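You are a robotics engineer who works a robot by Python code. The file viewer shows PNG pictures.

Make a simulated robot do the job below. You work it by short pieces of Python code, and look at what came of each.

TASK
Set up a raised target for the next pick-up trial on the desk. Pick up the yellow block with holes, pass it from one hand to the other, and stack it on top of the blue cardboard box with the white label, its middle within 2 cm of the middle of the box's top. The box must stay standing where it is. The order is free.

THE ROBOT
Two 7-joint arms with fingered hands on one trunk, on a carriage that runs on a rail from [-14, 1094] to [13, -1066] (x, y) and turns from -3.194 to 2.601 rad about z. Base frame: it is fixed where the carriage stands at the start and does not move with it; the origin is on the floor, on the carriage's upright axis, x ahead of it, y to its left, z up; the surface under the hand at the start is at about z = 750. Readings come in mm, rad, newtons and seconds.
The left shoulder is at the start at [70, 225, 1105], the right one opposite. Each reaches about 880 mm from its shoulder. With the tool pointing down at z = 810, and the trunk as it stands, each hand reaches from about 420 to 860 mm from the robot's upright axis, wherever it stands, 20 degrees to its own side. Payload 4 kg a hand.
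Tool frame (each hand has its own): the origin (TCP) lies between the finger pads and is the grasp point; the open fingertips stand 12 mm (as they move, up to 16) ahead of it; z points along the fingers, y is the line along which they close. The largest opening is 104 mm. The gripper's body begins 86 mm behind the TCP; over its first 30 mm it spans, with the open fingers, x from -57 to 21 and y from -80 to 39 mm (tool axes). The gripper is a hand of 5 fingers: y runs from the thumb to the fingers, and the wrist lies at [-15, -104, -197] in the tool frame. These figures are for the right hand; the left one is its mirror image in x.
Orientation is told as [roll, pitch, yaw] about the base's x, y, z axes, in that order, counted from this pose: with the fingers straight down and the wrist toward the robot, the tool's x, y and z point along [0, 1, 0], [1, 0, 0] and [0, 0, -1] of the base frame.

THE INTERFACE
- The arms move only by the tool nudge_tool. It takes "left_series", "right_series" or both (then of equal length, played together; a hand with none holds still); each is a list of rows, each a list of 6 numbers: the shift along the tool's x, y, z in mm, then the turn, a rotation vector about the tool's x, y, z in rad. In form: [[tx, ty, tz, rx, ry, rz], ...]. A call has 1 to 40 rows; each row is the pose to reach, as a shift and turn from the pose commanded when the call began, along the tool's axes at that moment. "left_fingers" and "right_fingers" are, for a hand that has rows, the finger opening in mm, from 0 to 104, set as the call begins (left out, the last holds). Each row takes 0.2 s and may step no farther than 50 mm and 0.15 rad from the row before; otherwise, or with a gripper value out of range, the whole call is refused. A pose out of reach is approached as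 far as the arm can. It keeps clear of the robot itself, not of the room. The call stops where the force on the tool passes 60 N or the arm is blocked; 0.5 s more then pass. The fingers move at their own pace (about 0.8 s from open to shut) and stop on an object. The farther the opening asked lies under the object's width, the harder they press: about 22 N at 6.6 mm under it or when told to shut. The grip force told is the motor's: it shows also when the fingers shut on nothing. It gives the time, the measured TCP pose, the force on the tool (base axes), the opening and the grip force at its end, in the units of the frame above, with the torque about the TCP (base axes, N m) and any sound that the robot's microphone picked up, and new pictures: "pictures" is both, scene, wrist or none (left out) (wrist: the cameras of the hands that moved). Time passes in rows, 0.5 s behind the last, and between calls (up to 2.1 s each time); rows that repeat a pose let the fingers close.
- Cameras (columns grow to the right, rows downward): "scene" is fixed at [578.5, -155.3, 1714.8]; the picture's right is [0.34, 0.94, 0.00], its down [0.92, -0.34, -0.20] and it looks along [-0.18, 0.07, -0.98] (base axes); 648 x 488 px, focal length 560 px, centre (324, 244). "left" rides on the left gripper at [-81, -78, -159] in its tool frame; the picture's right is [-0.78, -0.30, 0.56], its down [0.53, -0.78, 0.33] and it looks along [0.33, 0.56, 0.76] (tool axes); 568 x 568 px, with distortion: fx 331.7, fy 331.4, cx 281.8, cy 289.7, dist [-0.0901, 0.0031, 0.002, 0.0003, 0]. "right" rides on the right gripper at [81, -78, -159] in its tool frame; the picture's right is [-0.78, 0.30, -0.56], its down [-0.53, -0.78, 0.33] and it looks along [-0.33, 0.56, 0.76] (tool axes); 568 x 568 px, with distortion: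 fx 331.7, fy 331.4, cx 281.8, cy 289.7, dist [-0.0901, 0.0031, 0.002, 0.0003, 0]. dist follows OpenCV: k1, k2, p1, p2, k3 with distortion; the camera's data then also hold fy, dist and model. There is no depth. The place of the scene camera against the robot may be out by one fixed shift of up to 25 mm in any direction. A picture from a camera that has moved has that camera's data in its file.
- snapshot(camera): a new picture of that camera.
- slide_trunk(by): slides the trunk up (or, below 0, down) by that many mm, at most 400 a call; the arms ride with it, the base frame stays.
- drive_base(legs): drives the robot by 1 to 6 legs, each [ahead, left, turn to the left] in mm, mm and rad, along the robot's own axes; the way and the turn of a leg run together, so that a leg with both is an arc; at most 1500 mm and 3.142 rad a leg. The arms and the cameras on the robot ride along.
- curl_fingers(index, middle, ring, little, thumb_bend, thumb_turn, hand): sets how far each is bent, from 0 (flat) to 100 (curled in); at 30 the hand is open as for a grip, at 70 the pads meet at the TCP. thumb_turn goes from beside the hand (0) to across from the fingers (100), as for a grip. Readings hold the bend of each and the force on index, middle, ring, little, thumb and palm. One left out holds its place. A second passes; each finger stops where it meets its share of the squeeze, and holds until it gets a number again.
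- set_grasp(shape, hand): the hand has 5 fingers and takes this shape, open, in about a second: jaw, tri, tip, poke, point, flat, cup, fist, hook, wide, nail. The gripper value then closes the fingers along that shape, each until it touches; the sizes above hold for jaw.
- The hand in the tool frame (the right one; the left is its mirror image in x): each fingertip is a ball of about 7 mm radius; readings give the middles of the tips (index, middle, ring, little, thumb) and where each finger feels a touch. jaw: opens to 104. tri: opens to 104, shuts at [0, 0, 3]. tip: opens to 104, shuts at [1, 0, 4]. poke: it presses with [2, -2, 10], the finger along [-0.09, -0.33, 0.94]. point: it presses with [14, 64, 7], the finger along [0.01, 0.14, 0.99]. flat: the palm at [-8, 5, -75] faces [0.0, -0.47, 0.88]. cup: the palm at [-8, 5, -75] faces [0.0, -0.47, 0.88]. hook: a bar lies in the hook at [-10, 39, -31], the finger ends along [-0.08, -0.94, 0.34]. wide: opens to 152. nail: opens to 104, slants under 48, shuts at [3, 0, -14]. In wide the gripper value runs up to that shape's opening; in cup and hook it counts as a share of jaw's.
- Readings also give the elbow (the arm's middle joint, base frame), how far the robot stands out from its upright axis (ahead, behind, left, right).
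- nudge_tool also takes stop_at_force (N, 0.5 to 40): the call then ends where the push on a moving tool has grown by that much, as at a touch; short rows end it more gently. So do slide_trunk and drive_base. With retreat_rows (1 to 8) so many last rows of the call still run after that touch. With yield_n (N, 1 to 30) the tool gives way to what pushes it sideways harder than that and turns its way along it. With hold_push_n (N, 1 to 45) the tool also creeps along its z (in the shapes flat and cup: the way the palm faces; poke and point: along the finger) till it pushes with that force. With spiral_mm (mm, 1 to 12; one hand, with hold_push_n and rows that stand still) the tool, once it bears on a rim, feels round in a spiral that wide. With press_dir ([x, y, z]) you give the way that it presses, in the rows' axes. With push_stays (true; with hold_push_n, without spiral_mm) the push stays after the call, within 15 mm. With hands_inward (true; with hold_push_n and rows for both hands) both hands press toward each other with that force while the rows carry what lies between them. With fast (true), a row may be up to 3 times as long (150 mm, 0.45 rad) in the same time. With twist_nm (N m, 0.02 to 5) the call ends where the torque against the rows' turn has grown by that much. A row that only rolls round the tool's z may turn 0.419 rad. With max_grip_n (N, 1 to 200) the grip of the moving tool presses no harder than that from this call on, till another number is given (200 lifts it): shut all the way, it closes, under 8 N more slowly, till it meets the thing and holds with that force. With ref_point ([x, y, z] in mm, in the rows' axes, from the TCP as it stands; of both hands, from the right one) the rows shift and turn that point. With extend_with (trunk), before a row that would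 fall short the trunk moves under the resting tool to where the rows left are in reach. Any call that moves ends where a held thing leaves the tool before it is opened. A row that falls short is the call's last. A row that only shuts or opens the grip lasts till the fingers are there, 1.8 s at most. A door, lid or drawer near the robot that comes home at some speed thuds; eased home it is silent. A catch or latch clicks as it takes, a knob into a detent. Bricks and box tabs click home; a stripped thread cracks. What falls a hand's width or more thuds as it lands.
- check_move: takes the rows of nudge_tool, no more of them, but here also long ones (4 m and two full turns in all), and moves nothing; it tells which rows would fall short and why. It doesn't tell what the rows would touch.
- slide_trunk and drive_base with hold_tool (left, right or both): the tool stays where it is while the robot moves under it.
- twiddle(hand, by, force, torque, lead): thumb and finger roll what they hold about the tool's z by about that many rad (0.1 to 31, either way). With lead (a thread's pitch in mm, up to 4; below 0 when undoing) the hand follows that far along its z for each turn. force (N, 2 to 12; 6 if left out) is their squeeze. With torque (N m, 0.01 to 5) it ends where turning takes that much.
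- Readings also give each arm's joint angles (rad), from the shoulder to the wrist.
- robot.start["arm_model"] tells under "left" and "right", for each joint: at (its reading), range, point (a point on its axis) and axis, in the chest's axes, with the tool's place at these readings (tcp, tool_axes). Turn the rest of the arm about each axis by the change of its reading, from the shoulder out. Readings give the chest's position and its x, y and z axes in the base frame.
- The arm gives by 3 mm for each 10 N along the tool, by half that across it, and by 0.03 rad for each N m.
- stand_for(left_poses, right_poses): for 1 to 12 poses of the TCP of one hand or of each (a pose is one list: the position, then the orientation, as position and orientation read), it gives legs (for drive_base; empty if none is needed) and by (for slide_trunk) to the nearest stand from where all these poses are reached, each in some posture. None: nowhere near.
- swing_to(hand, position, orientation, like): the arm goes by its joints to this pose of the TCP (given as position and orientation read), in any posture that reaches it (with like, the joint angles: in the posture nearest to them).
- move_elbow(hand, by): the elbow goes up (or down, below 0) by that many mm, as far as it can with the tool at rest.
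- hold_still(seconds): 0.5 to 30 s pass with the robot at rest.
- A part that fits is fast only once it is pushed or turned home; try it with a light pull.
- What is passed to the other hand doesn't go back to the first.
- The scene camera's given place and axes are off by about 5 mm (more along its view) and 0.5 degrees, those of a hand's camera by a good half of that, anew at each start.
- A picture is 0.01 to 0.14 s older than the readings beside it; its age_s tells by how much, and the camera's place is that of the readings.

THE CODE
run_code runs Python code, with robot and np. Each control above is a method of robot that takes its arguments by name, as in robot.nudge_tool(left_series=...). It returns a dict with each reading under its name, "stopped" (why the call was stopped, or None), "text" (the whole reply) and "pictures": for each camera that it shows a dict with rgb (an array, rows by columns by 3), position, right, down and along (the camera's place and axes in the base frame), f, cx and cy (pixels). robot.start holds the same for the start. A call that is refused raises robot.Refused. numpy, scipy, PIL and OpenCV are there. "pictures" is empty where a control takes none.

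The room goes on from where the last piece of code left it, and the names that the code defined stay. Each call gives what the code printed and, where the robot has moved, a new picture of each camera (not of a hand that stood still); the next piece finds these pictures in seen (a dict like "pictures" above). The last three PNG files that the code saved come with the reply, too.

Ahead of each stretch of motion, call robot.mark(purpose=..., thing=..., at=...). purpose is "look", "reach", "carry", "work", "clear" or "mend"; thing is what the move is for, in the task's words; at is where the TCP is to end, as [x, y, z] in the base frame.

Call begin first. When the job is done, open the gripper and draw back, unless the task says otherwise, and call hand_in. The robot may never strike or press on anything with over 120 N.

Request:
begin()

```text
The code runs in /workdir/runs/start0.
t: 0.0
left_position: [628.7, 86.2, 1076.0]
left_orientation: [0.001, 0.0, 0.001]
left_force: [-0.1, -0.7, -0.2]
left_ft_torque: [0.0, 0.01, -0.01]
left_width: 103.5
left_grasp_force: 0.0
left_shape: jaw
left_bend: [30.0, 30.0, 30.0, 30.0, 30.0, 97.0]
left_finger forces: [0.0, 0.0, 0.1, 0.0, 0.0, 0.0]
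left_fingertips: [[-6.4, 58.9, 3.6], [11.3, 58.8, 4.0], [27.2, 60.0, 0.6], [43.0, 56.4, -18.2], [0.2, -58.9, 1.4]]
left_joint angles: [1.454, 0.333, -0.867, 1.548, 0.813, -1.855, 0.836]
left_elbow: [396.4, 322.4, 1081.3]
right_position: [492.3, -384.7, 1034.7]
right_orientation: [0.001, 0.0, -0.001]
right_force: [0.1, 0.0, 0.1]
right_ft_torque: [-0.03, -0.01, 0.04]
right_width: 103.7
right_grasp_force: 0.1
right_shape: jaw
right_bend: [30.0, 30.0, 30.0, 30.0, 30.0, 97.0]
right_finger forces: [0.0, 0.0, 0.0, 0.0, 0.0, 0.0]
right_fingertips: [[6.1, 57.8, 2.7], [-11.3, 59.3, 3.9], [-27.9, 59.1, -0.3], [-43.2, 57.7, -19.3], [-0.9, -59.6, 2.4]]
right_joint angles: [1.014, 1.33, -0.513, 2.023, -1.831, 1.55, -2.583]
right_elbow: [154.3, -553.7, 1071.0]
trunk travel left (down, up): [-600.0, 340.0]
robot x, y, heading: [2.2, 0.6, -0.002]
stands out: [705.0, 228.0, 1316.0, 1287.0]
chest position: [0.7, 0.8, 1105.7]
chest axes: [[1.0, 0.0, 0.0], [0.0, 1.0, 0.0], [0.0, 0.0, 1.0]]
at 0 s; pictures: scene, right, left
```

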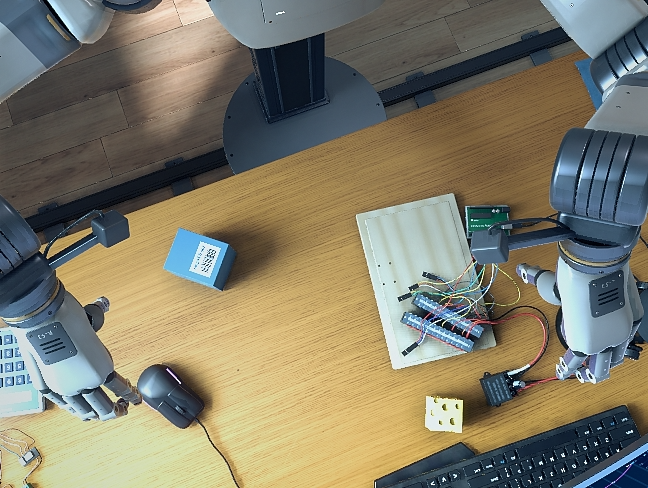

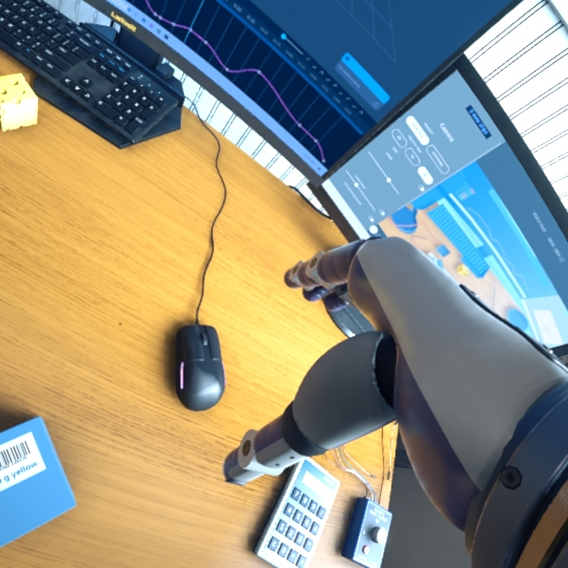

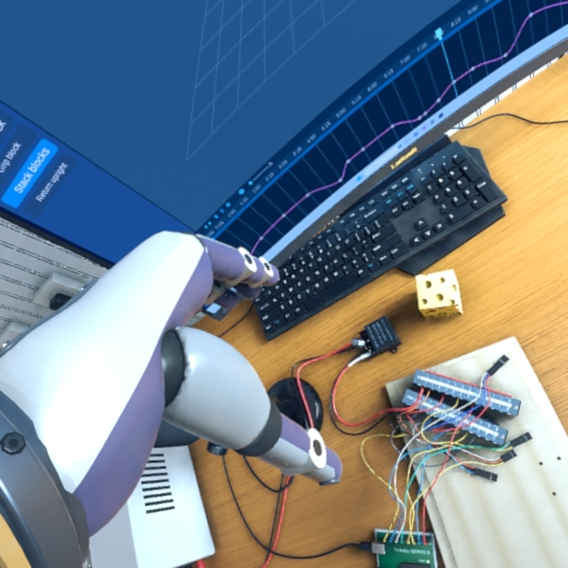

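```python
import numpy as np, cv2
from PIL import Image
S=robot.start
print(S.keys())
for k,v in S['pictures'].items():
    print(k,{a:b for a,b in v.items() if a!='rgb'})
print(S['arm_model'])
def crop(rgb,x0,y0,x1,y1,s,name):
    im=Image.fromarray(np.asarray(rgb).astype(np.uint8)).crop((x0,y0,x1,y1)).resize(((x1-x0)*s,(y1-y0)*s),Image.BICUBIC)
    im.save(name)
P=S['pictures']
crop(P['scene']['rgb'],400,360,520,460,8,'a.png')
crop(P['scene']['rgb'],140,200,260,310,8,'b.png')
crop(P['left']['rgb'],390,240,490,340,9,'c.png')
```

```text
dict_keys(['stopped', 'text', 't', 'left_position', 'left_orientation', 'left_force', 'left_ft_torque', 'left_width', 'left_grasp_force', 'left_shape', 'left_bend', 'left_finger forces', 'left_fingertips', 'left_joint angles', 'left_elbow', 'right_position', 'right_orientation', 'right_force', 'right_ft_torque', 'right_width', 'right_grasp_force', 'right_shape', 'right_bend', 'right_finger forces', 'right_fingertips', 'right_joint angles', 'right_elbow', 'trunk travel left (down, up)', 'robot x, y, heading', 'stands out', 'chest position', 'chest axes', 'pictures', 'arm_model'])
scene {'position': array([ 578.5, -155.3, 1714.8]), 'right': array([0.3442, 0.9389, 0.    ]), 'down': array([ 0.9208, -0.3376, -0.1952]), 'along': array([-0.1832,  0.0672, -0.9808]), 'f': 560.0, 'cx': 324.0, 'cy': 244.0, 'age_s': 0.047}
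right {'position': array([ 415.1, -303. , 1193.1]), 'right': array([ 0.2975, -0.7755,  0.5568]), 'down': array([-0.7763, -0.5359, -0.3317]), 'along': array([ 0.5557, -0.3336, -0.7614]), 'f': 331.7, 'cx': 281.8, 'cy': 289.7, 'fy': 331.4, 'dist': array([-0.0901,  0.0031,  0.002 ,  0.0003,  0.    ]), 'model': 'radial', 'age_s': 0.015}
left {'position': array([ 549.9,    3.6, 1234.3]), 'right': array([-0.2954, -0.7764, -0.5567]), 'down': array([-0.7762,  0.5347, -0.334 ]), 'along': array([ 0.557 ,  0.3334, -0.7606]), 'f': 331.7, 'cx': 281.8, 'cy': 289.7, 'fy': 331.4, 'dist': array([-0.0901,  0.0031,  0.002 ,  0.0003,  0.    ]), 'model': 'radial', 'age_s': 0.029}
{'left': {'at': [1.45403, 0.33388, -0.86708, 1.54793, 0.81385, -1.85494, 0.83671], 'range': [[-1.15192, 2.96706], [-0.40143, 2.56563], [-2.56563, 2.56563], [0.03491, 2.51327], [-2.86234, 2.86234], [-2.00713, 2.00713], [-3.00197, 3.00197]], 'point': [[70.0, 155.0, 0.0], [70.0, 225.0, 0.0], [165.7, 258.4, -11.2], [395.5, 322.0, -25.2], [449.4, 255.9, 34.9], [524.5, 100.8, 167.8], [557.6, 100.9, 123.9]], 'axis': [[0.0, -1.0, 0.0], [0.1165, 0.0, 0.9932], [-0.9383, -0.3277, 0.1101], [0.1218, -0.6113, -0.782], [-0.345, 0.7127, -0.6108], [-0.5929, -0.67, -0.4467], [-0.6017, -0.0001, 0.7987]], 'slides': [False, False, False, False, False, False, False], 'tcp': [628.9, 85.9, -29.4], 'tool_axes': [[-0.0001, 1.0, 0.0], [1.0, 0.0001, -0.0001], [-0.0001, 0.0, -1.0]]}, 'right': {'at': [1.01369, 1.32942, -0.5126, 2.02319, -1.83102, 1.55073, -2.58291], 'range': [[-1.15192, 2.96706], [-0.40143, 2.56563], [-2.56563, 2.56563], [0.03491, 2.51327], [-2.86234, 2.86234], [-2.00713, 2.00713], [-3.00197, 3.00197]], 'point': [[70.0, -155.0, 0.0], [70.0, -225.0, 0.0], [90.7, -324.1, -12.9], [156.3, -552.8, -33.2], [238.1, -515.0, 19.4], [388.1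, -399.7, 126.9], [421.1, -399.7, 83.0]], 'axis': [[0.0, -1.0, 0.0], [-0.5287, 0.0, -0.8488], [0.203, -0.971, -0.1264], [-0.459, -0.2084, 0.8636], [0.6892, 0.5298, 0.4942], [-0.4236, 0.848, -0.3184], [0.6015, 0.0005, -0.7989]], 'slides': [False, False, False, False, False, False, False], 'tcp': [492.4, -384.6, -70.4], 'tool_axes': [[-0.0001, 1.0, 0.0006], [1.0, 0.0001, -0.0004], [-0.0004, 0.0006, -1.0]]}}
at 0 s; pictures: a.png, b.png, c.png
```

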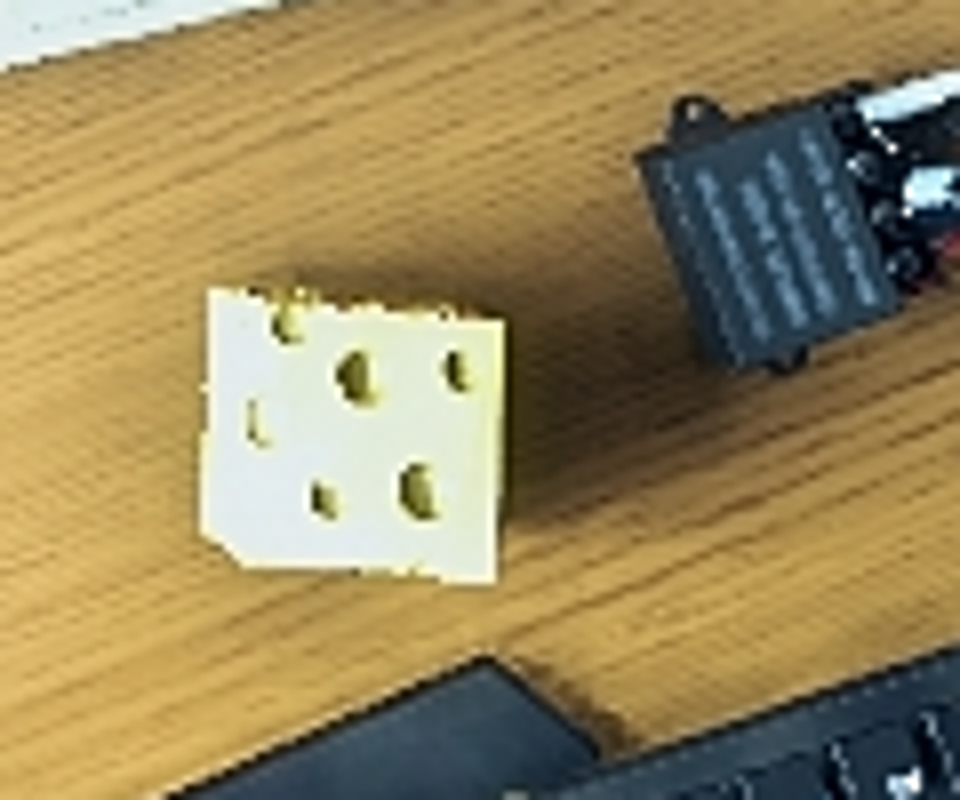

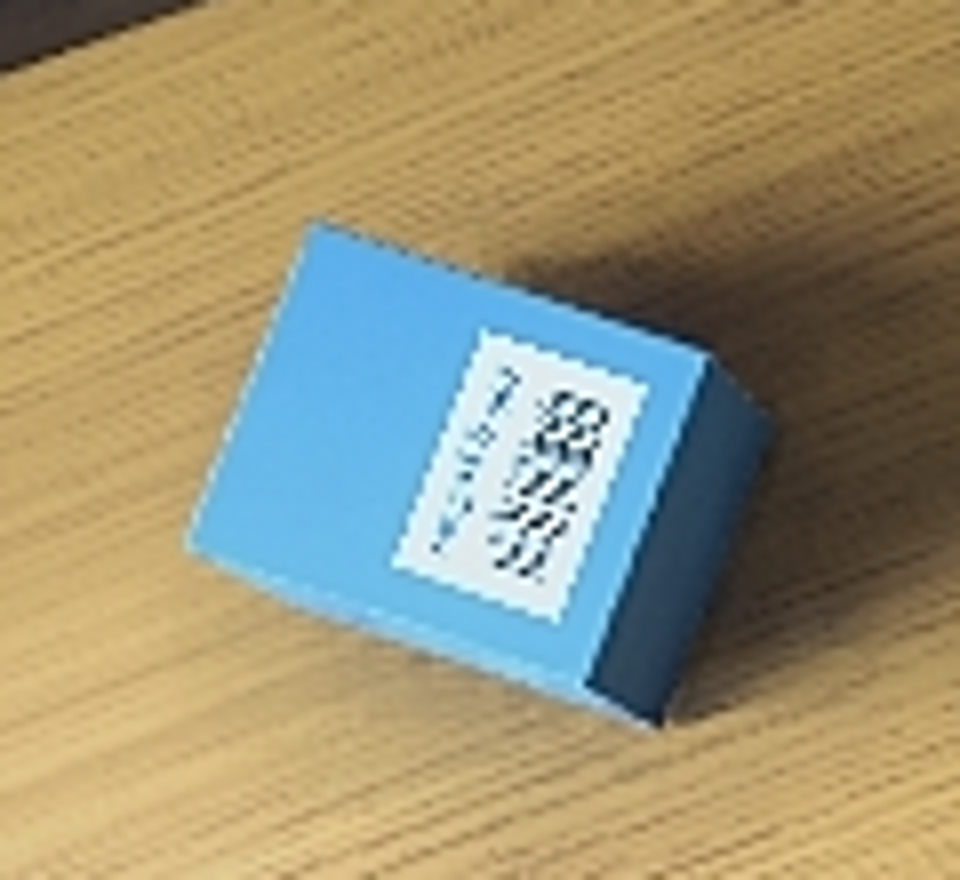

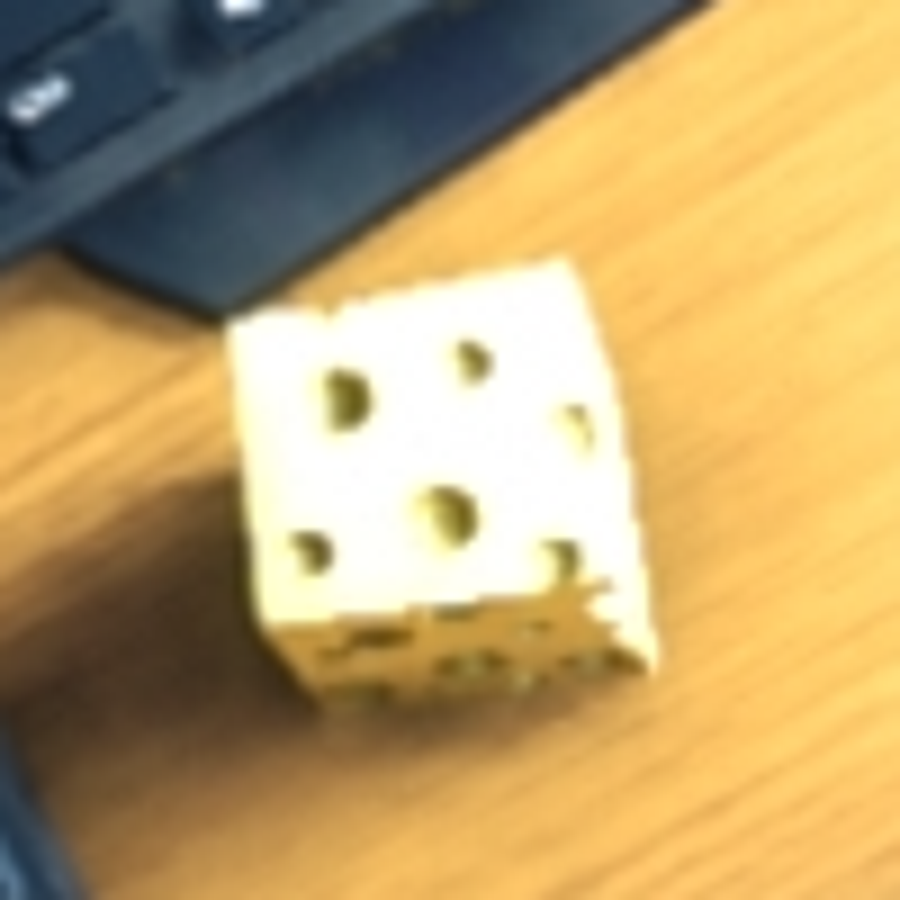

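```python
crop(P['right']['rgb'],0,55,80,145,10,'a.png')
crop(P['right']['rgb'],0,400,120,568,6,'b.png')
Image.fromarray(P['scene']['rgb']).resize((1296,976),Image.BICUBIC).save('c.png')
def ray(c,u,v):
    fy=c.get('fy',c['f'])
    if 'dist' in c:
        K=np.array([[c['f'],0,c['cx']],[0,fy,c['cy']],[0,0,1]])
        p=cv2.undistortPointsIter(np.array([[[u,v]]],float),K,np.array(c['dist'],float),None,None,(3,100,1e-10))[0,0]
    else: p=np.array([(u-c['cx'])/c['f'],(v-c['cy'])/fy])
    d=p[0]*c['right']+p[1]*c['down']+c['along']
    return np.array(c['position'],float),d/np.linalg.norm(d)
def onz(c,u,v,z):
    o,d=ray(c,u,v); return o+d*(z-o[2])/d[2]
def tri(obs):
    A=np.zeros((3,3));b=np.zeros(3);R=[]
    for c,u,v in obs:
        o,d=ray(c,u,v);M=np.eye(3)-np.outer(d,d);A+=M;b+=M@o;R.append((o,M))
    p=np.linalg.solve(A,b)
    return p,[np.linalg.norm(M@(p-o)) for o,M in R]
def proj(c,p):
    p=np.atleast_2d(p)-c['position']
    x=p@c['right'];y=p@c['down'];z=p@c['along']
    a=x/z;b=y/z
    if 'dist' in c:
        k1,k2,p1,p2,k3=c['dist'];r2=a*a+b*b;g=1+k1*r2+k2*r2**2+k3*r2**3
        a,b=a*g+2*p1*a*b+p2*(r2+2*a*a),b*g+p1*(r2+2*b*b)+2*p2*a*b
    return np.stack([c['cx']+c['f']*a,c['cy']+c.get('fy',c['f'])*b],1)
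np.set_printoptions(precision=1,suppress=True)
sc=lambda x,y:(400+x/8-.5,360+y/8-.5)
lc=lambda x,y:(390+x/9-.5,240+y/9-.5)
pairs=[((356,380),(447,517)),((418,490),(346,400)),((457,371),(312,553)),((323,499),(472,361)),((497,583),(229,321)),((505,320),(262,624))]
for a,b in pairs:
    print(tri([(P['scene'],*sc(*a)),(P['left'],*lc(*b))]))
```

```text
(array([716.3,  -7.6, 803.5]), [np.float64(2.2156448023943853), np.float64(2.215644802394526)])
(array([739.2,  -4.9, 805. ]), [np.float64(2.6187715442477972), np.float64(2.6187715442478985)])
(array([721.2,  10.9, 805.5]), [np.float64(2.467985419042638), np.float64(2.467985419042616)])
(array([734.4, -22.6, 804.5]), [np.float64(2.4353636723442635), np.float64(2.4353636723443097)])
(array([760.8,   2.9, 803.2]), [np.float64(2.874025629754048), np.float64(2.8740256297538838)])
(array([714.8,  22.5, 808.5]), [np.float64(2.93633377821748), np.float64(2.9363337782173433)])
at 0 s; pictures: a.png, b.png, c.png
```

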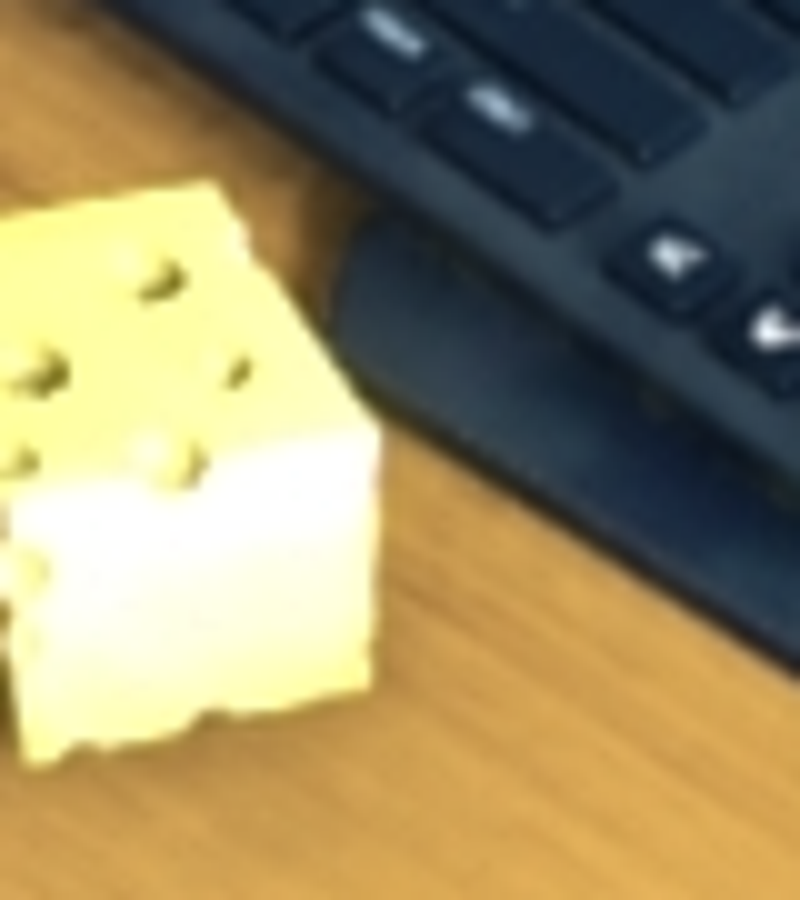

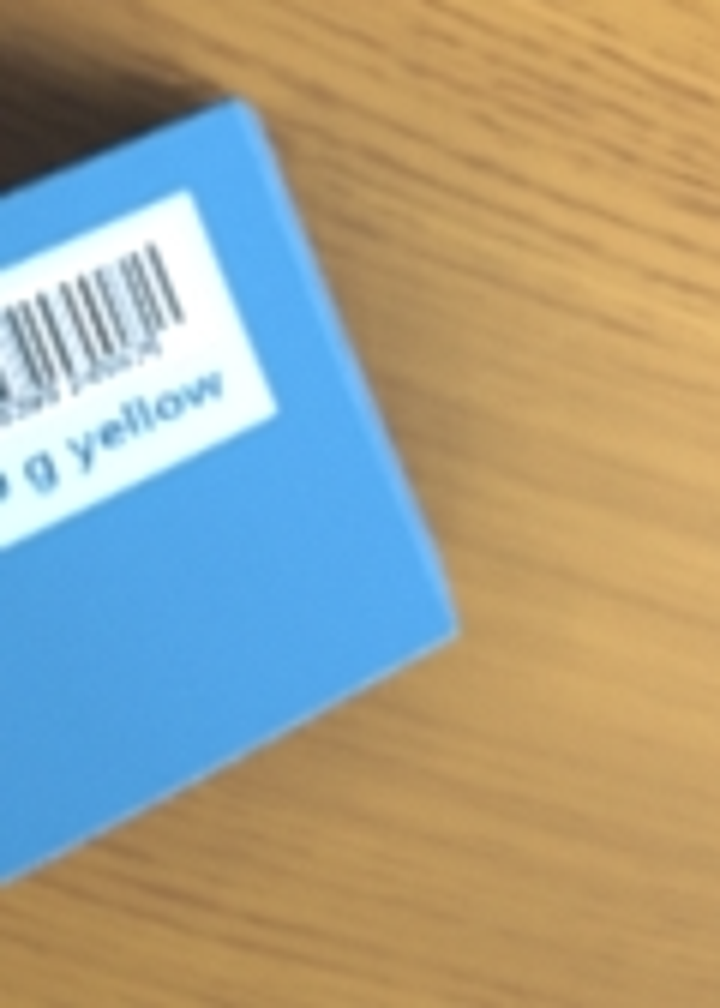

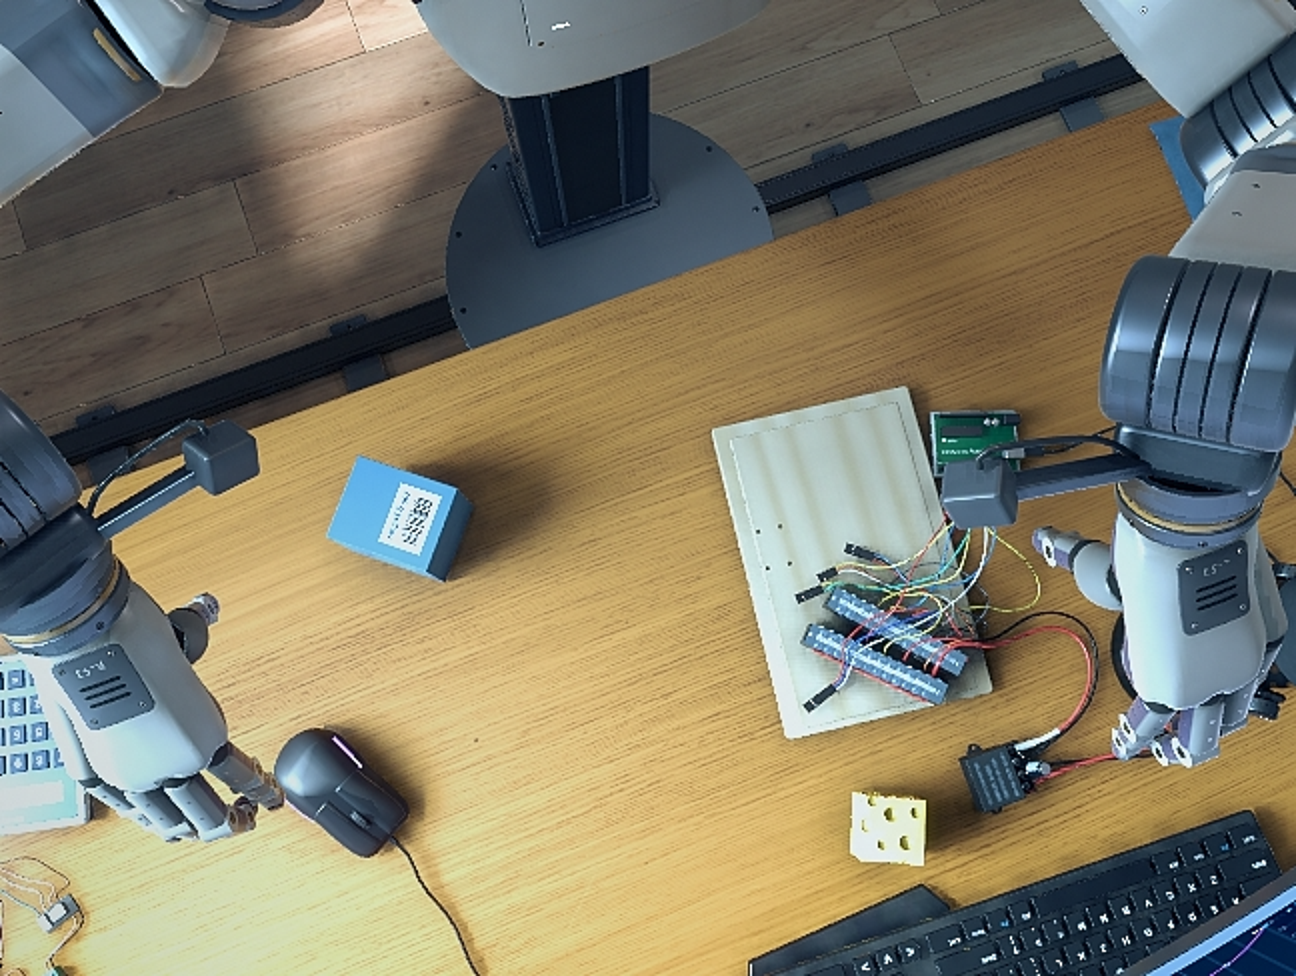

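```python
rc=lambda x,y:(x/10-.5,55+y/10-.5)
sb=lambda x,y:(140+x/8-.5,200+y/8-.5)
rb=lambda x,y:(x/6-.5,400+y/6-.5)
print('L-R')
T=[((356,380),(447,517),(35,368)),((418,490),(346,400),(150,272)),((323,499),(472,361),(228,366)),((497,583),(229,321),(212,181)),((245,567),(568,259),(380,428))]
for a,b,c in T:
    print(tri([(P['left'],*lc(*b)),(P['right'],*rc(*c))]), tri([(P['scene'],*sc(*a)),(P['right'],*rc(*c))]))
print('box')
B=[((559,622),(190,191)),((393,563),(278,411)),((585,685),(235,98)),((187,548),(458,632))]
for a,b in B:
    print(tri([(P['scene'],*sb(*a)),(P['right'],*rb(*b))]))
print('bottom of block')
for z in (745,750,755):
    print(z,onz(P['right'],*rc(370,688),z),onz(P['right'],*rc(27,768),z),onz(P['left'],*lc(655,672),z),onz(P['left'],*lc(330,715),z))
```

```text
L-R
(array([719.4,  -9.4, 789.4]), [np.float64(0.7230808666765173), np.float64(0.7230808666763444)]) (array([721.9,  -3.8, 783.5]), [np.float64(1.6279331807070963), np.float64(1.6279331807071438)])
(array([743. ,  -6.9, 790.2]), [np.float64(0.8221476531975971), np.float64(0.8221476531975315)]) (array([745.9,  -0.7, 783.9]), [np.float64(1.9848929783453686), np.float64(1.984892978345343)])
(array([737.5, -24.7, 790.4]), [np.float64(1.1480036030661227), np.float64(1.1480036030661138)]) (array([740.7, -18.7, 783.6]), [np.float64(1.517611665740036), np.float64(1.5176116657399843)])
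(array([764.3,   1. , 788.9]), [np.float64(1.4947150074865267), np.float64(1.4947150074866906)]) (array([767.8,   7.9, 781.6]), [np.float64(1.5964826980175995), np.float64(1.596482698017526)])
(array([743.3, -44.2, 790.9]), [np.float64(1.1725824308809651), np.float64(1.1725824308809536)]) (array([747.3, -38.1, 783.2]), [np.float64(1.3476431714637467), np.float64(1.3476431714637895)])
box
(array([ 401.3, -287. ,  823.2]), [np.float64(2.158108434573478), np.float64(2.158108434573392)])
(array([ 380.3, -313.5,  830.8]), [np.float64(2.2972313944302396), np.float64(2.297231394430192)])
(array([ 415.5, -285.6,  825.8]), [np.float64(1.9131981924424442), np.float64(1.9131981924424475)])
(array([ 363.8, -350.3,  834.9]), [np.float64(1.9844689034758296), np.float64(1.9844689034757317)])
bottom of block
745 [738.6 -46.2 745. ] [695.  -26.4 745. ] [698.5 -23.5 745. ] [718.2  21.2 745. ]
750 [735. -49. 750.] [691.9 -29.5 750. ] [697.  -23.2 750. ] [716.5  21.  750. ]
755 [731.4 -51.9 755. ] [688.7 -32.6 755. ] [695.5 -22.9 755. ] [714.8  20.8 755. ]
at 0 s; pictures: none, as the robot has not moved
```

```python
def ortho(c,z,x0=250,x1=950,y0=-650,y1=350,res=1.0):
    xs=np.arange(x1,x0,-res);ys=np.arange(y1,y0,-res)
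    X,Y=np.meshgrid(xs,ys,indexing='ij')
    pts=np.stack([X.ravel(),Y.ravel(),np.full(X.size,z)],1)
    uv=proj(c,pts).astype(np.float32)
    q=pts-c['position'];zz=q@c['along'];r=np.hypot(q@c['right'],q@c['down'])/zz
    uv[(zz<=0)|(r>1.7)]=-10
    return cv2.remap(np.asarray(c['rgb']),uv[:,0].reshape(X.shape),uv[:,1].reshape(X.shape),cv2.INTER_CUBIC)
for k,n in zip(['scene','left','right'],'abc'):
    Image.fromarray(ortho(P[k],750)).save(n+'.png')
```

```text
at 0 s; pictures: a.png, b.png, c.png
```

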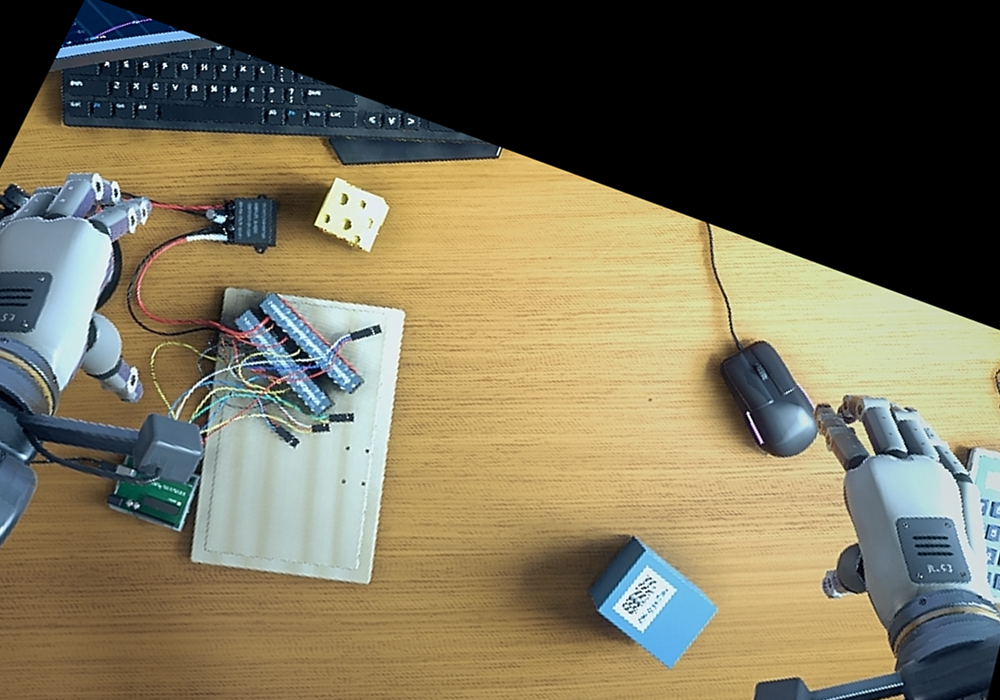

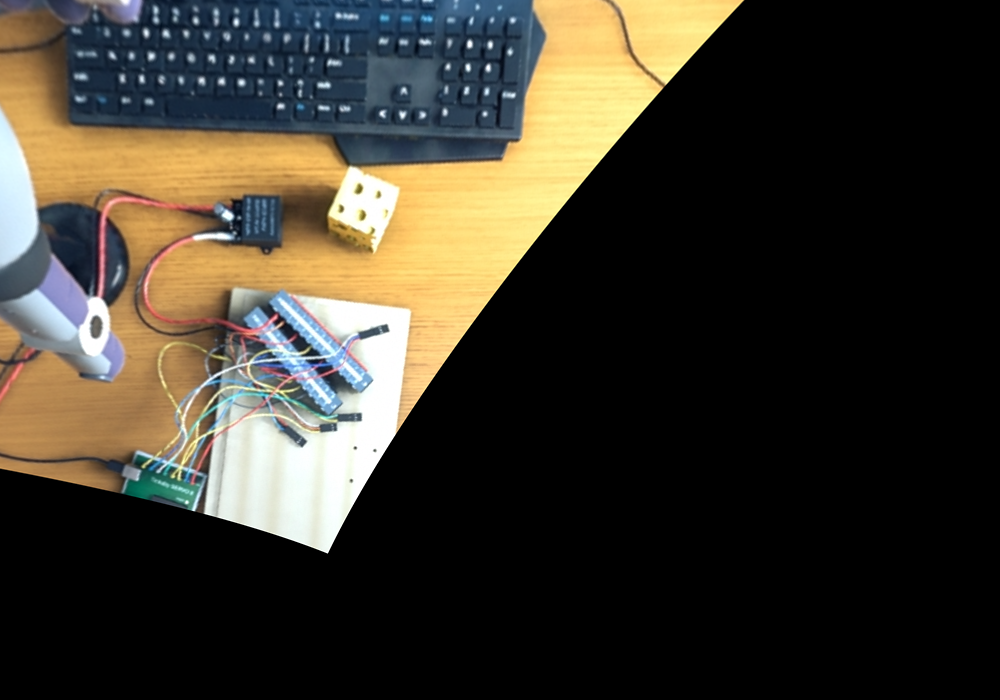

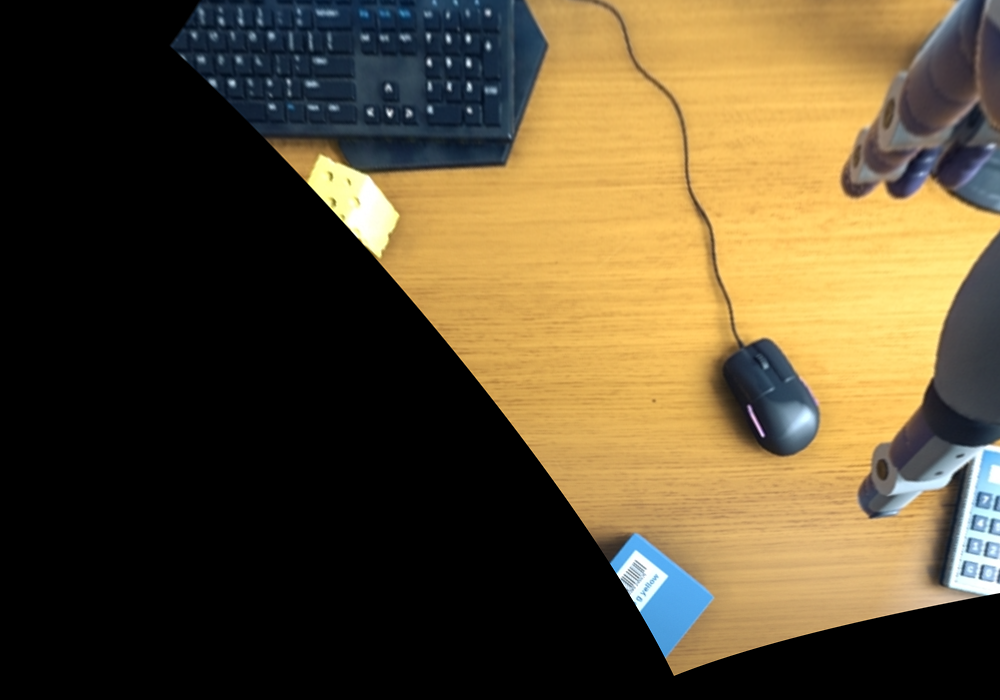

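```python
cs=dict(P['scene']); cs['position']=P['scene']['position']+np.array([-1,-5,0])
for top,bot in [((708,355),(778,425)),((585,685),(662,728))]:
    b=onz(cs,*sb(*bot),750); o,d=ray(cs,*sb(*top))
    t=((b-o)[:2]@d[:2])/(d[:2]@d[:2]); print(b,o+t*d)
for z in (815,825,835):
    C=np.array([onz(cs,*sb(*p),z) for p in [(315,220),(708,355),(585,685),(187,548)]])
    print(z,C,C.mean(0),[np.linalg.norm(C[i]-C[(i+1)%4]) for i in range(4)])
    print(onz(P['right'],*rb(235,98),z),onz(P['right'],*rb(458,632),z))
print('block')
for z in (790,):
    C=np.array([onz(P['left'],*lc(*p),z) for p in [(229,321),(568,259),(612,585),(262,624)]]);print(C,C.mean(0),[np.linalg.norm(C[i]-C[(i+1)%4]) for i in range(4)])
    C=np.array([onz(cs,*sb(*p),z) for p in []])
    C=np.array([onz(cs,*sc(*p),z) for p in [(497,583),(245,567),(250,295),(505,320)]]);print(C,C.mean(0),[np.linalg.norm(C[i]-C[(i+1)%4]) for i in range(4)])
    print([onz(cs,*sc(*p),750) for p in [(200,533),(210,288)]])
    print([onz(P['right'],*rc(*p),z) for p in [(212,181),(380,428),(5,497)]])
```

```text
[ 359.2 -243.   750. ] [ 359.7 -244.5  833.8]
[ 413.7 -287.5  750. ] [ 414.3 -288.3  832.4]
815 [[ 300.3 -313.4  815. ]
 [ 355.1 -246.2  815. ]
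 [ 411.1 -290.8  815. ]
 [ 356.7 -358.1  815. ]] [ 355.8 -302.1  815. ] [np.float64(86.68586828701659), np.float64(71.55838737477185), np.float64(86.53672582641174), np.float64(71.93757440298066)]
[ 416.9 -286.5  815. ] [ 362.2 -354.5  815. ]
825 [[ 303.4 -311.7  825. ]
 [ 357.6 -245.3  825. ]
 [ 412.9 -289.3  825. ]
 [ 359.1 -355.9  825. ]] [ 358.2 -300.6  825. ] [np.float64(85.72247788596063), np.float64(70.76311745507006), np.float64(85.57499293214187), np.float64(71.13809035760413)]
[ 416.8 -286.9  825. ] [ 363.6 -353.2  825. ]
835 [[ 306.4 -310.   835. ]
 [ 360.  -244.3  835. ]
 [ 414.8 -287.9  835. ]
 [ 361.6 -353.7  835. ]] [ 360.7 -299.   835. ] [np.float64(84.75908748490461), np.float64(69.96784753536818), np.float64(84.61326003787183), np.float64(70.33860631222763)]
[ 416.8 -287.3  835. ] [ 365.  -351.8  835. ]
block
[[765.3   0.4 790. ]
 [744.8 -44.8 790. ]
 [698.7 -23.  790. ]
 [720.   20.8 790. ]] [732.2 -11.6 790. ] [np.float64(49.65685164317579), np.float64(50.9837630288517), np.float64(48.754328527106324), np.float64(49.65676882450428)]
[[764.1   2.6 790. ]
 [744.2 -42.9 790. ]
 [696.4 -22.3 790. ]
 [718.4  23.7 790. ]] [730.8  -9.7 790. ] [np.float64(49.690495112421786), np.float64(52.01225244672051), np.float64(50.90854530028815), np.float64(50.285130279336855)]
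[array([742., -44., 750.]), array([697.4, -23.6, 750. ])]
[array([761.6,   0.4, 790. ]), array([742.6, -43.4, 790. ]), array([698.6, -22.8, 790. ])]
at 0 s; pictures: none, as the robot has not moved
```

```python
print('logo',tri([(P['left'],404,157),(P['right'],124,20)]))
print('marker',tri([(P['left'],439,34),(P['right'],284,37)]))
from scipy.spatial.transform import Rotation as Rot, Slerp
from scipy.optimize import least_squares
R0=np.array([[0,1,0],[1,0,0],[0,0,-1.]]).T
def R_of(o): return Rot.from_euler('xyz',o).as_matrix()@R0
def o_of(R): return Rot.from_matrix(R@R0.T).as_euler('xyz')
AM=S['arm_model']; chest=np.array(S['chest position'])
def fk(h,q,full=False):
    m=AM[h];R=np.eye(3);t=np.zeros(3);pts=[]
    for i in range(7):
        a=np.array(m['axis'][i]);a=a/np.linalg.norm(a);p=np.array(m['point'][i])
        pts.append(R@p+t+chest)
        Ri=Rot.from_rotvec(a*(q[i]-m['at'][i])).as_matrix()
        t=R@(p-Ri@p)+t;R=R@Ri
    p=R@np.array(m['tcp'])+t+chest;Rt=R@np.array(m['tool_axes']).T
    return (p,Rt,pts) if full else (p,Rt)
def ik(h,p,R,q0,w=0.02):
    rg=np.array(AM[h]['range'])
    def f(q):
        pp,RR=fk(h,q)
        return np.r_[(pp-p)/100,Rot.from_matrix(RR@R.T).as_rotvec()*2,w*(q-q0)]
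    r=least_squares(f,np.clip(q0,rg[:,0]+.06,rg[:,1]-.06),bounds=(rg[:,0]+.05,rg[:,1]-.05))
    return r.x,np.linalg.norm(r.fun[:6])
def follow(h,poses,q0,n=8):
    q=np.array(q0);out=[]
    p0,Ra=fk(h,q)
    for p1,R1 in poses:
        sl=Slerp([0,1],Rot.from_matrix([Ra,R1]));e=0
        for s in np.linspace(0,1,n+1)[1:]:
            q,er=ik(h,p0+(p1-p0)*s,sl(s).as_matrix(),q);e=max(e,er)
        out.append((q.copy(),e,fk(h,q,True)[2][3]));p0,Ra=p1,R1
    return out
np.set_printoptions(precision=2,suppress=True)
def frame(y,z):
    y=np.array(y,float);z=np.array(z,float);z/=np.linalg.norm(z);y-=z*(y@z);y/=np.linalg.norm(y)
    return np.stack([np.cross(y,z),y,z],1)
Rpick=R_of([0,0,np.radians(-25.3)])
H=np.array([520,-110,1000.])
for phi in (-90,-45,0,45,90):
  a=np.radians(phi)
  RL=frame([np.cos(a),0,np.sin(a)],[0,-1,0])
  o=follow('left',[(np.array([731,-11,783.]),Rpick),(np.array([720,-11,880.]),Rpick),(H+[0,15,0],RL)],AM['left']['at'])
  print('L',phi,o[-1])
print(o[0])
for phi in (-90,-45,0,45,90,135):
  a=np.radians(phi)
  RR=frame([np.cos(a),0,np.sin(a)],[0,1,0])
  o=follow('right',[(H+[0,-100,0],RR),(H+[0,-15,0],RR),(np.array([361,-299,870.]),R_of([0,0,np.radians(50.8)]))],AM['right']['at'])
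  print('R',phi,o[1],o[2])
```

```text
logo (array([870.1, -72.2, 883.2]), [np.float64(1.7513237948755809), np.float64(1.7513237948756153)])
marker (array([1030.6, -240.4,  915.7]), [np.float64(25.907195711770413), np.float64(25.907195711770193)])
L -90 (array([ 0.77,  0.02, -0.4 ,  1.76,  1.16, -1.72,  2.58]), np.float64(0.00012044338869845416), array([320.14, 226.45, 873.81]))
L -45 (array([ 0.58,  0.1 , -0.48,  2.01,  0.81, -1.33,  2.04]), np.float64(0.00010811017683920462), array([271.07, 250.52, 831.41]))
L 0 (array([ 0.36,  0.11, -0.48,  2.02,  0.75, -0.74,  1.25]), np.float64(9.092387829903727e-05), array([206.09, 252.35, 794.32]))
L 45 (array([ 0.31,  0.04, -0.41,  1.78,  1.83, -0.55, -0.48]), np.float64(0.0004522841075573783), array([192.52, 231.09, 787.69]))
L 90 (array([ 0.47, -0.07, -0.29,  1.43,  2.22, -1.13, -1.48]), np.float64(0.00047469647121915884), array([240.1 , 195.99, 811.75]))
(array([ 1.14,  0.08, -1.05,  0.89,  0.77, -1.01,  0.28]), np.float64(0.0001302916581803795), array([383.52, 235.27, 971.35]))
R -90 (array([ 0.86,  0.85, -0.58,  1.79, -1.24,  1.43, -0.83]), np.float64(1.0753091290020572e-05), array([ 257.65, -472.68,  966.73])) (array([-0.31,  2.49, -0.43,  2.36, -2.19, -0.29, -2.48]), np.float64(0.14032765135531186), array([ 168.4 , -437.61, 1352.51]))
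R -45 (array([ 0.63,  1.03, -0.54,  2.04, -1.46,  0.84, -1.36]), np.float64(3.484601199814396e-05), array([ 194.02, -509.54,  966.5 ])) (array([-0.32,  2.5 , -0.44,  2.36, -2.15, -0.31, -2.52]), np.float64(0.28833213183786094), array([ 171.74, -433.36, 1354.79]))
R 0 (array([ 0.49,  1.09, -0.66,  2.05, -0.84,  0.22, -2.72]), np.float64(8.924628368054503e-05), array([ 163.87, -519.75,  964.37])) (array([-0.27,  2.43, -0.42,  2.35, -2.4 , -0.24, -2.3 ]), np.float64(0.3384288814631165), array([ 155.77, -453.39, 1342.84]))
R 45 (array([ 1.68,  0.97, -2.33,  1.8 , -1.91, -1.13, -2.04]), np.float64(1.527301042838478e-05), array([ 275.49, -496.19, 1114.84])) (array([-0.22,  2.34, -0.41,  2.36, -2.81, -0.19, -1.91]), np.float64(0.6466792508769077), array([ 139.15, -473.54, 1327.4 ]))
R 90 (array([ 1.54,  0.81, -2.19,  1.46, -2.21, -1.55, -2.44]), np.float64(1.0765445605279244e-05), array([ 316.73, -458.95, 1086.65])) (array([-0.22,  2.35, -0.42,  2.36, -2.79, -0.19, -1.93]), np.float64(0.5549481491802538), array([ 139.77, -472.8 , 1328.03]))
R 135 (array([-1.1 ,  2.52,  0.43,  1.44, -2.31, -1.74, -2.95]), np.float64(0.6893666646279516), array([ 329.07, -416.66, 1216.19])) (array([-0.32,  2.52, -0.44,  2.36, -2.13, -0.32, -2.54]), np.float64(0.3676507074456353), array([ 174.13, -430.31, 1356.34]))
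at 0 s; pictures: none, as the robot has not moved
```

```python
cmd={h:(np.array(S[h+'_position'],float),R_of(S[h+'_orientation'])) for h in ('left','right')}
def rel(h,p,R,base=None):
    p0,Ra=base or cmd[h]
    return [*map(float,Ra.T@(np.array(p,float)-p0)),*map(float,Rot.from_matrix(Ra.T@R).as_rotvec())]
def hand_frames(phiL,tilt,opt=1,az=0):
    a=np.radians(phiL)
    RL=Rot.from_euler('z',az,degrees=True).as_matrix()@Rot.from_euler('x',-tilt,degrees=True).as_matrix()@frame([np.cos(a),0,np.sin(a)],[0,-1,0])
    RR=frame(-RL[:,0] if opt==1 else RL[:,0],-RL[:,2])
    return RL,RR
Rplace=R_of([0,0,np.radians(50.8)])
print('table edge',onz(cs,235,174,750),onz(cs,500,80,750))
H=np.array([520,-110,1050.])
for phiL,tilt,opt in [(-45,0,1),(-45,20,1),(-20,0,1),(45,0,2),(45,-20,2)]:
    RL,RR=hand_frames(phiL,tilt,opt)
    print('==',phiL,tilt,opt,RL[:,2])
    r=robot.check_move(left_series=[rel('left',[731,-11,860],Rpick),rel('left',[731,-11,790],Rpick),rel('left',[720,-11,880],Rpick),rel('left',H-RL[:,2]*17,RL)])
    print(r['text'])
    r=robot.check_move(right_series=[rel('right',H-RR[:,2]*100,RR),rel('right',H-RR[:,2]*17,RR),rel('right',[361,-299,940],Rplace),rel('right',[361,-299,875],Rplace)])
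    print(r['text'])
print(r.keys())
```

```text
table edge [ 221.4  -200.47  750.  ] [217.45 321.4  750.  ]
== -45 0 1 [ 0. -1.  0.]
every row is in reach
left fingertips at the last pose, as now bent (base frame): [[565.0, -96.0, 1013.0], [554.0, -97.0, 1000.0], [543.0, -93.0, 988.0], [530.0, -74.0, 979.0], [478.0, -95.0, 1091.0]]
right hand would fall short: row 1, 2, 3, 4 (row 1: joint 7 at its end (1 is at the shoulder); short by 48.0 mm and 0.471 rad; another posture of the arm reaches the last pose; with extend_with the robot looks for a place from which the rows are in reach)
right fingertips at the last pose, as now bent (base frame): [[393.0, -250.0, 872.0], [407.0, -260.0, 871.0], [420.0, -271.0, 875.0], [430.0, -282.0, 894.0], [324.0, -345.0, 873.0]]
== -45 20 1 [ 0.   -0.94  0.34]
every row is in reach
left fingertips at the last pose, as now bent (base frame): [[565.0, -110.0, 1010.0], [554.0, -115.0, 999.0], [543.0, -116.0, 986.0], [530.0, -101.0, 971.0], [478.0, -82.0, 1084.0]]
right hand would fall short: row 1, 2, 3, 4 (row 1: joint 7 at its end (1 is at the shoulder); short by 23.0 mm and 0.175 rad; another posture of the arm reaches the last pose; with extend_with the robot looks for a place from which the rows are in reach)
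right fingertips at the last pose, as now bent (base frame): [[393.0, -250.0, 872.0], [407.0, -260.0, 871.0], [420.0, -271.0, 875.0], [430.0, -282.0, 894.0], [324.0, -345.0, 873.0]]
== -20 0 1 [ 0. -1.  0.]
every row is in reach
left fingertips at the last pose, as now bent (base frame): [[577.0, -96.0, 1036.0], [572.0, -97.0, 1019.0], [567.0, -93.0, 1003.0], [559.0, -74.0, 990.0], [465.0, -95.0, 1070.0]]
right hand would fall short: row 1, 2, 3, 4 (row 1: joint 7 at its end (1 is at the shoulder); short by 102.0 mm and 1.117 rad; another posture of the arm reaches the last pose; with extend_with the robot looks for a place from which the rows are in reach)
right fingertips at the last pose, as now bent (base frame): [[393.0, -250.0, 872.0], [407.0, -260.0, 871.0], [420.0, -271.0, 875.0], [430.0, -282.0, 894.0], [324.0, -345.0, 873.0]]
== 45 0 2 [ 0. -1.  0.]
every row is in reach
left fingertips at the last pose, as now bent (base frame): [[557.0, -96.0, 1095.0], [570.0, -97.0, 1084.0], [582.0, -93.0, 1072.0], [591.0, -74.0, 1060.0], [478.0, -95.0, 1008.0]]
right hand would fall short: row 3, 4 (row 3: joint 7 at its end (1 is at the shoulder); short by 37.0 mm and 0.297 rad; another posture of the arm reaches the last pose; with extend_with the robot looks for a place from which the rows are in reach)
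right fingertips at the last pose, as now bent (base frame): [[393.0, -250.0, 872.0], [407.0, -260.0, 871.0], [420.0, -271.0, 875.0], [430.0, -282.0, 894.0], [324.0, -345.0, 873.0]]
== 45 -20 2 [ 0.   -0.94 -0.34]
every row is in reach
left fingertips at the last pose, as now bent (base frame): [[557.0, -113.0, 1097.0], [570.0, -110.0, 1086.0], [582.0, -102.0, 1077.0], [591.0, -80.0, 1071.0], [478.0, -82.0, 1016.0]]
right hand would fall short: row 3, 4 (row 3: joint 7 at its end (1 is at the shoulder); short by 38.0 mm and 0.349 rad; another posture of the arm reaches the last pose; with extend_with the robot looks for a place from which the rows are in reach)
right fingertips at the last pose, as now bent (base frame): [[393.0, -250.0, 872.0], [407.0, -260.0, 871.0], [420.0, -271.0, 875.0], [430.0, -282.0, 894.0], [324.0, -345.0, 873.0]]
dict_keys(['stopped', 'text', 'right hand would fall short', 'right fingertips at the last pose, as now bent (base frame)', 'pictures'])
at 0 s; pictures: scene
```

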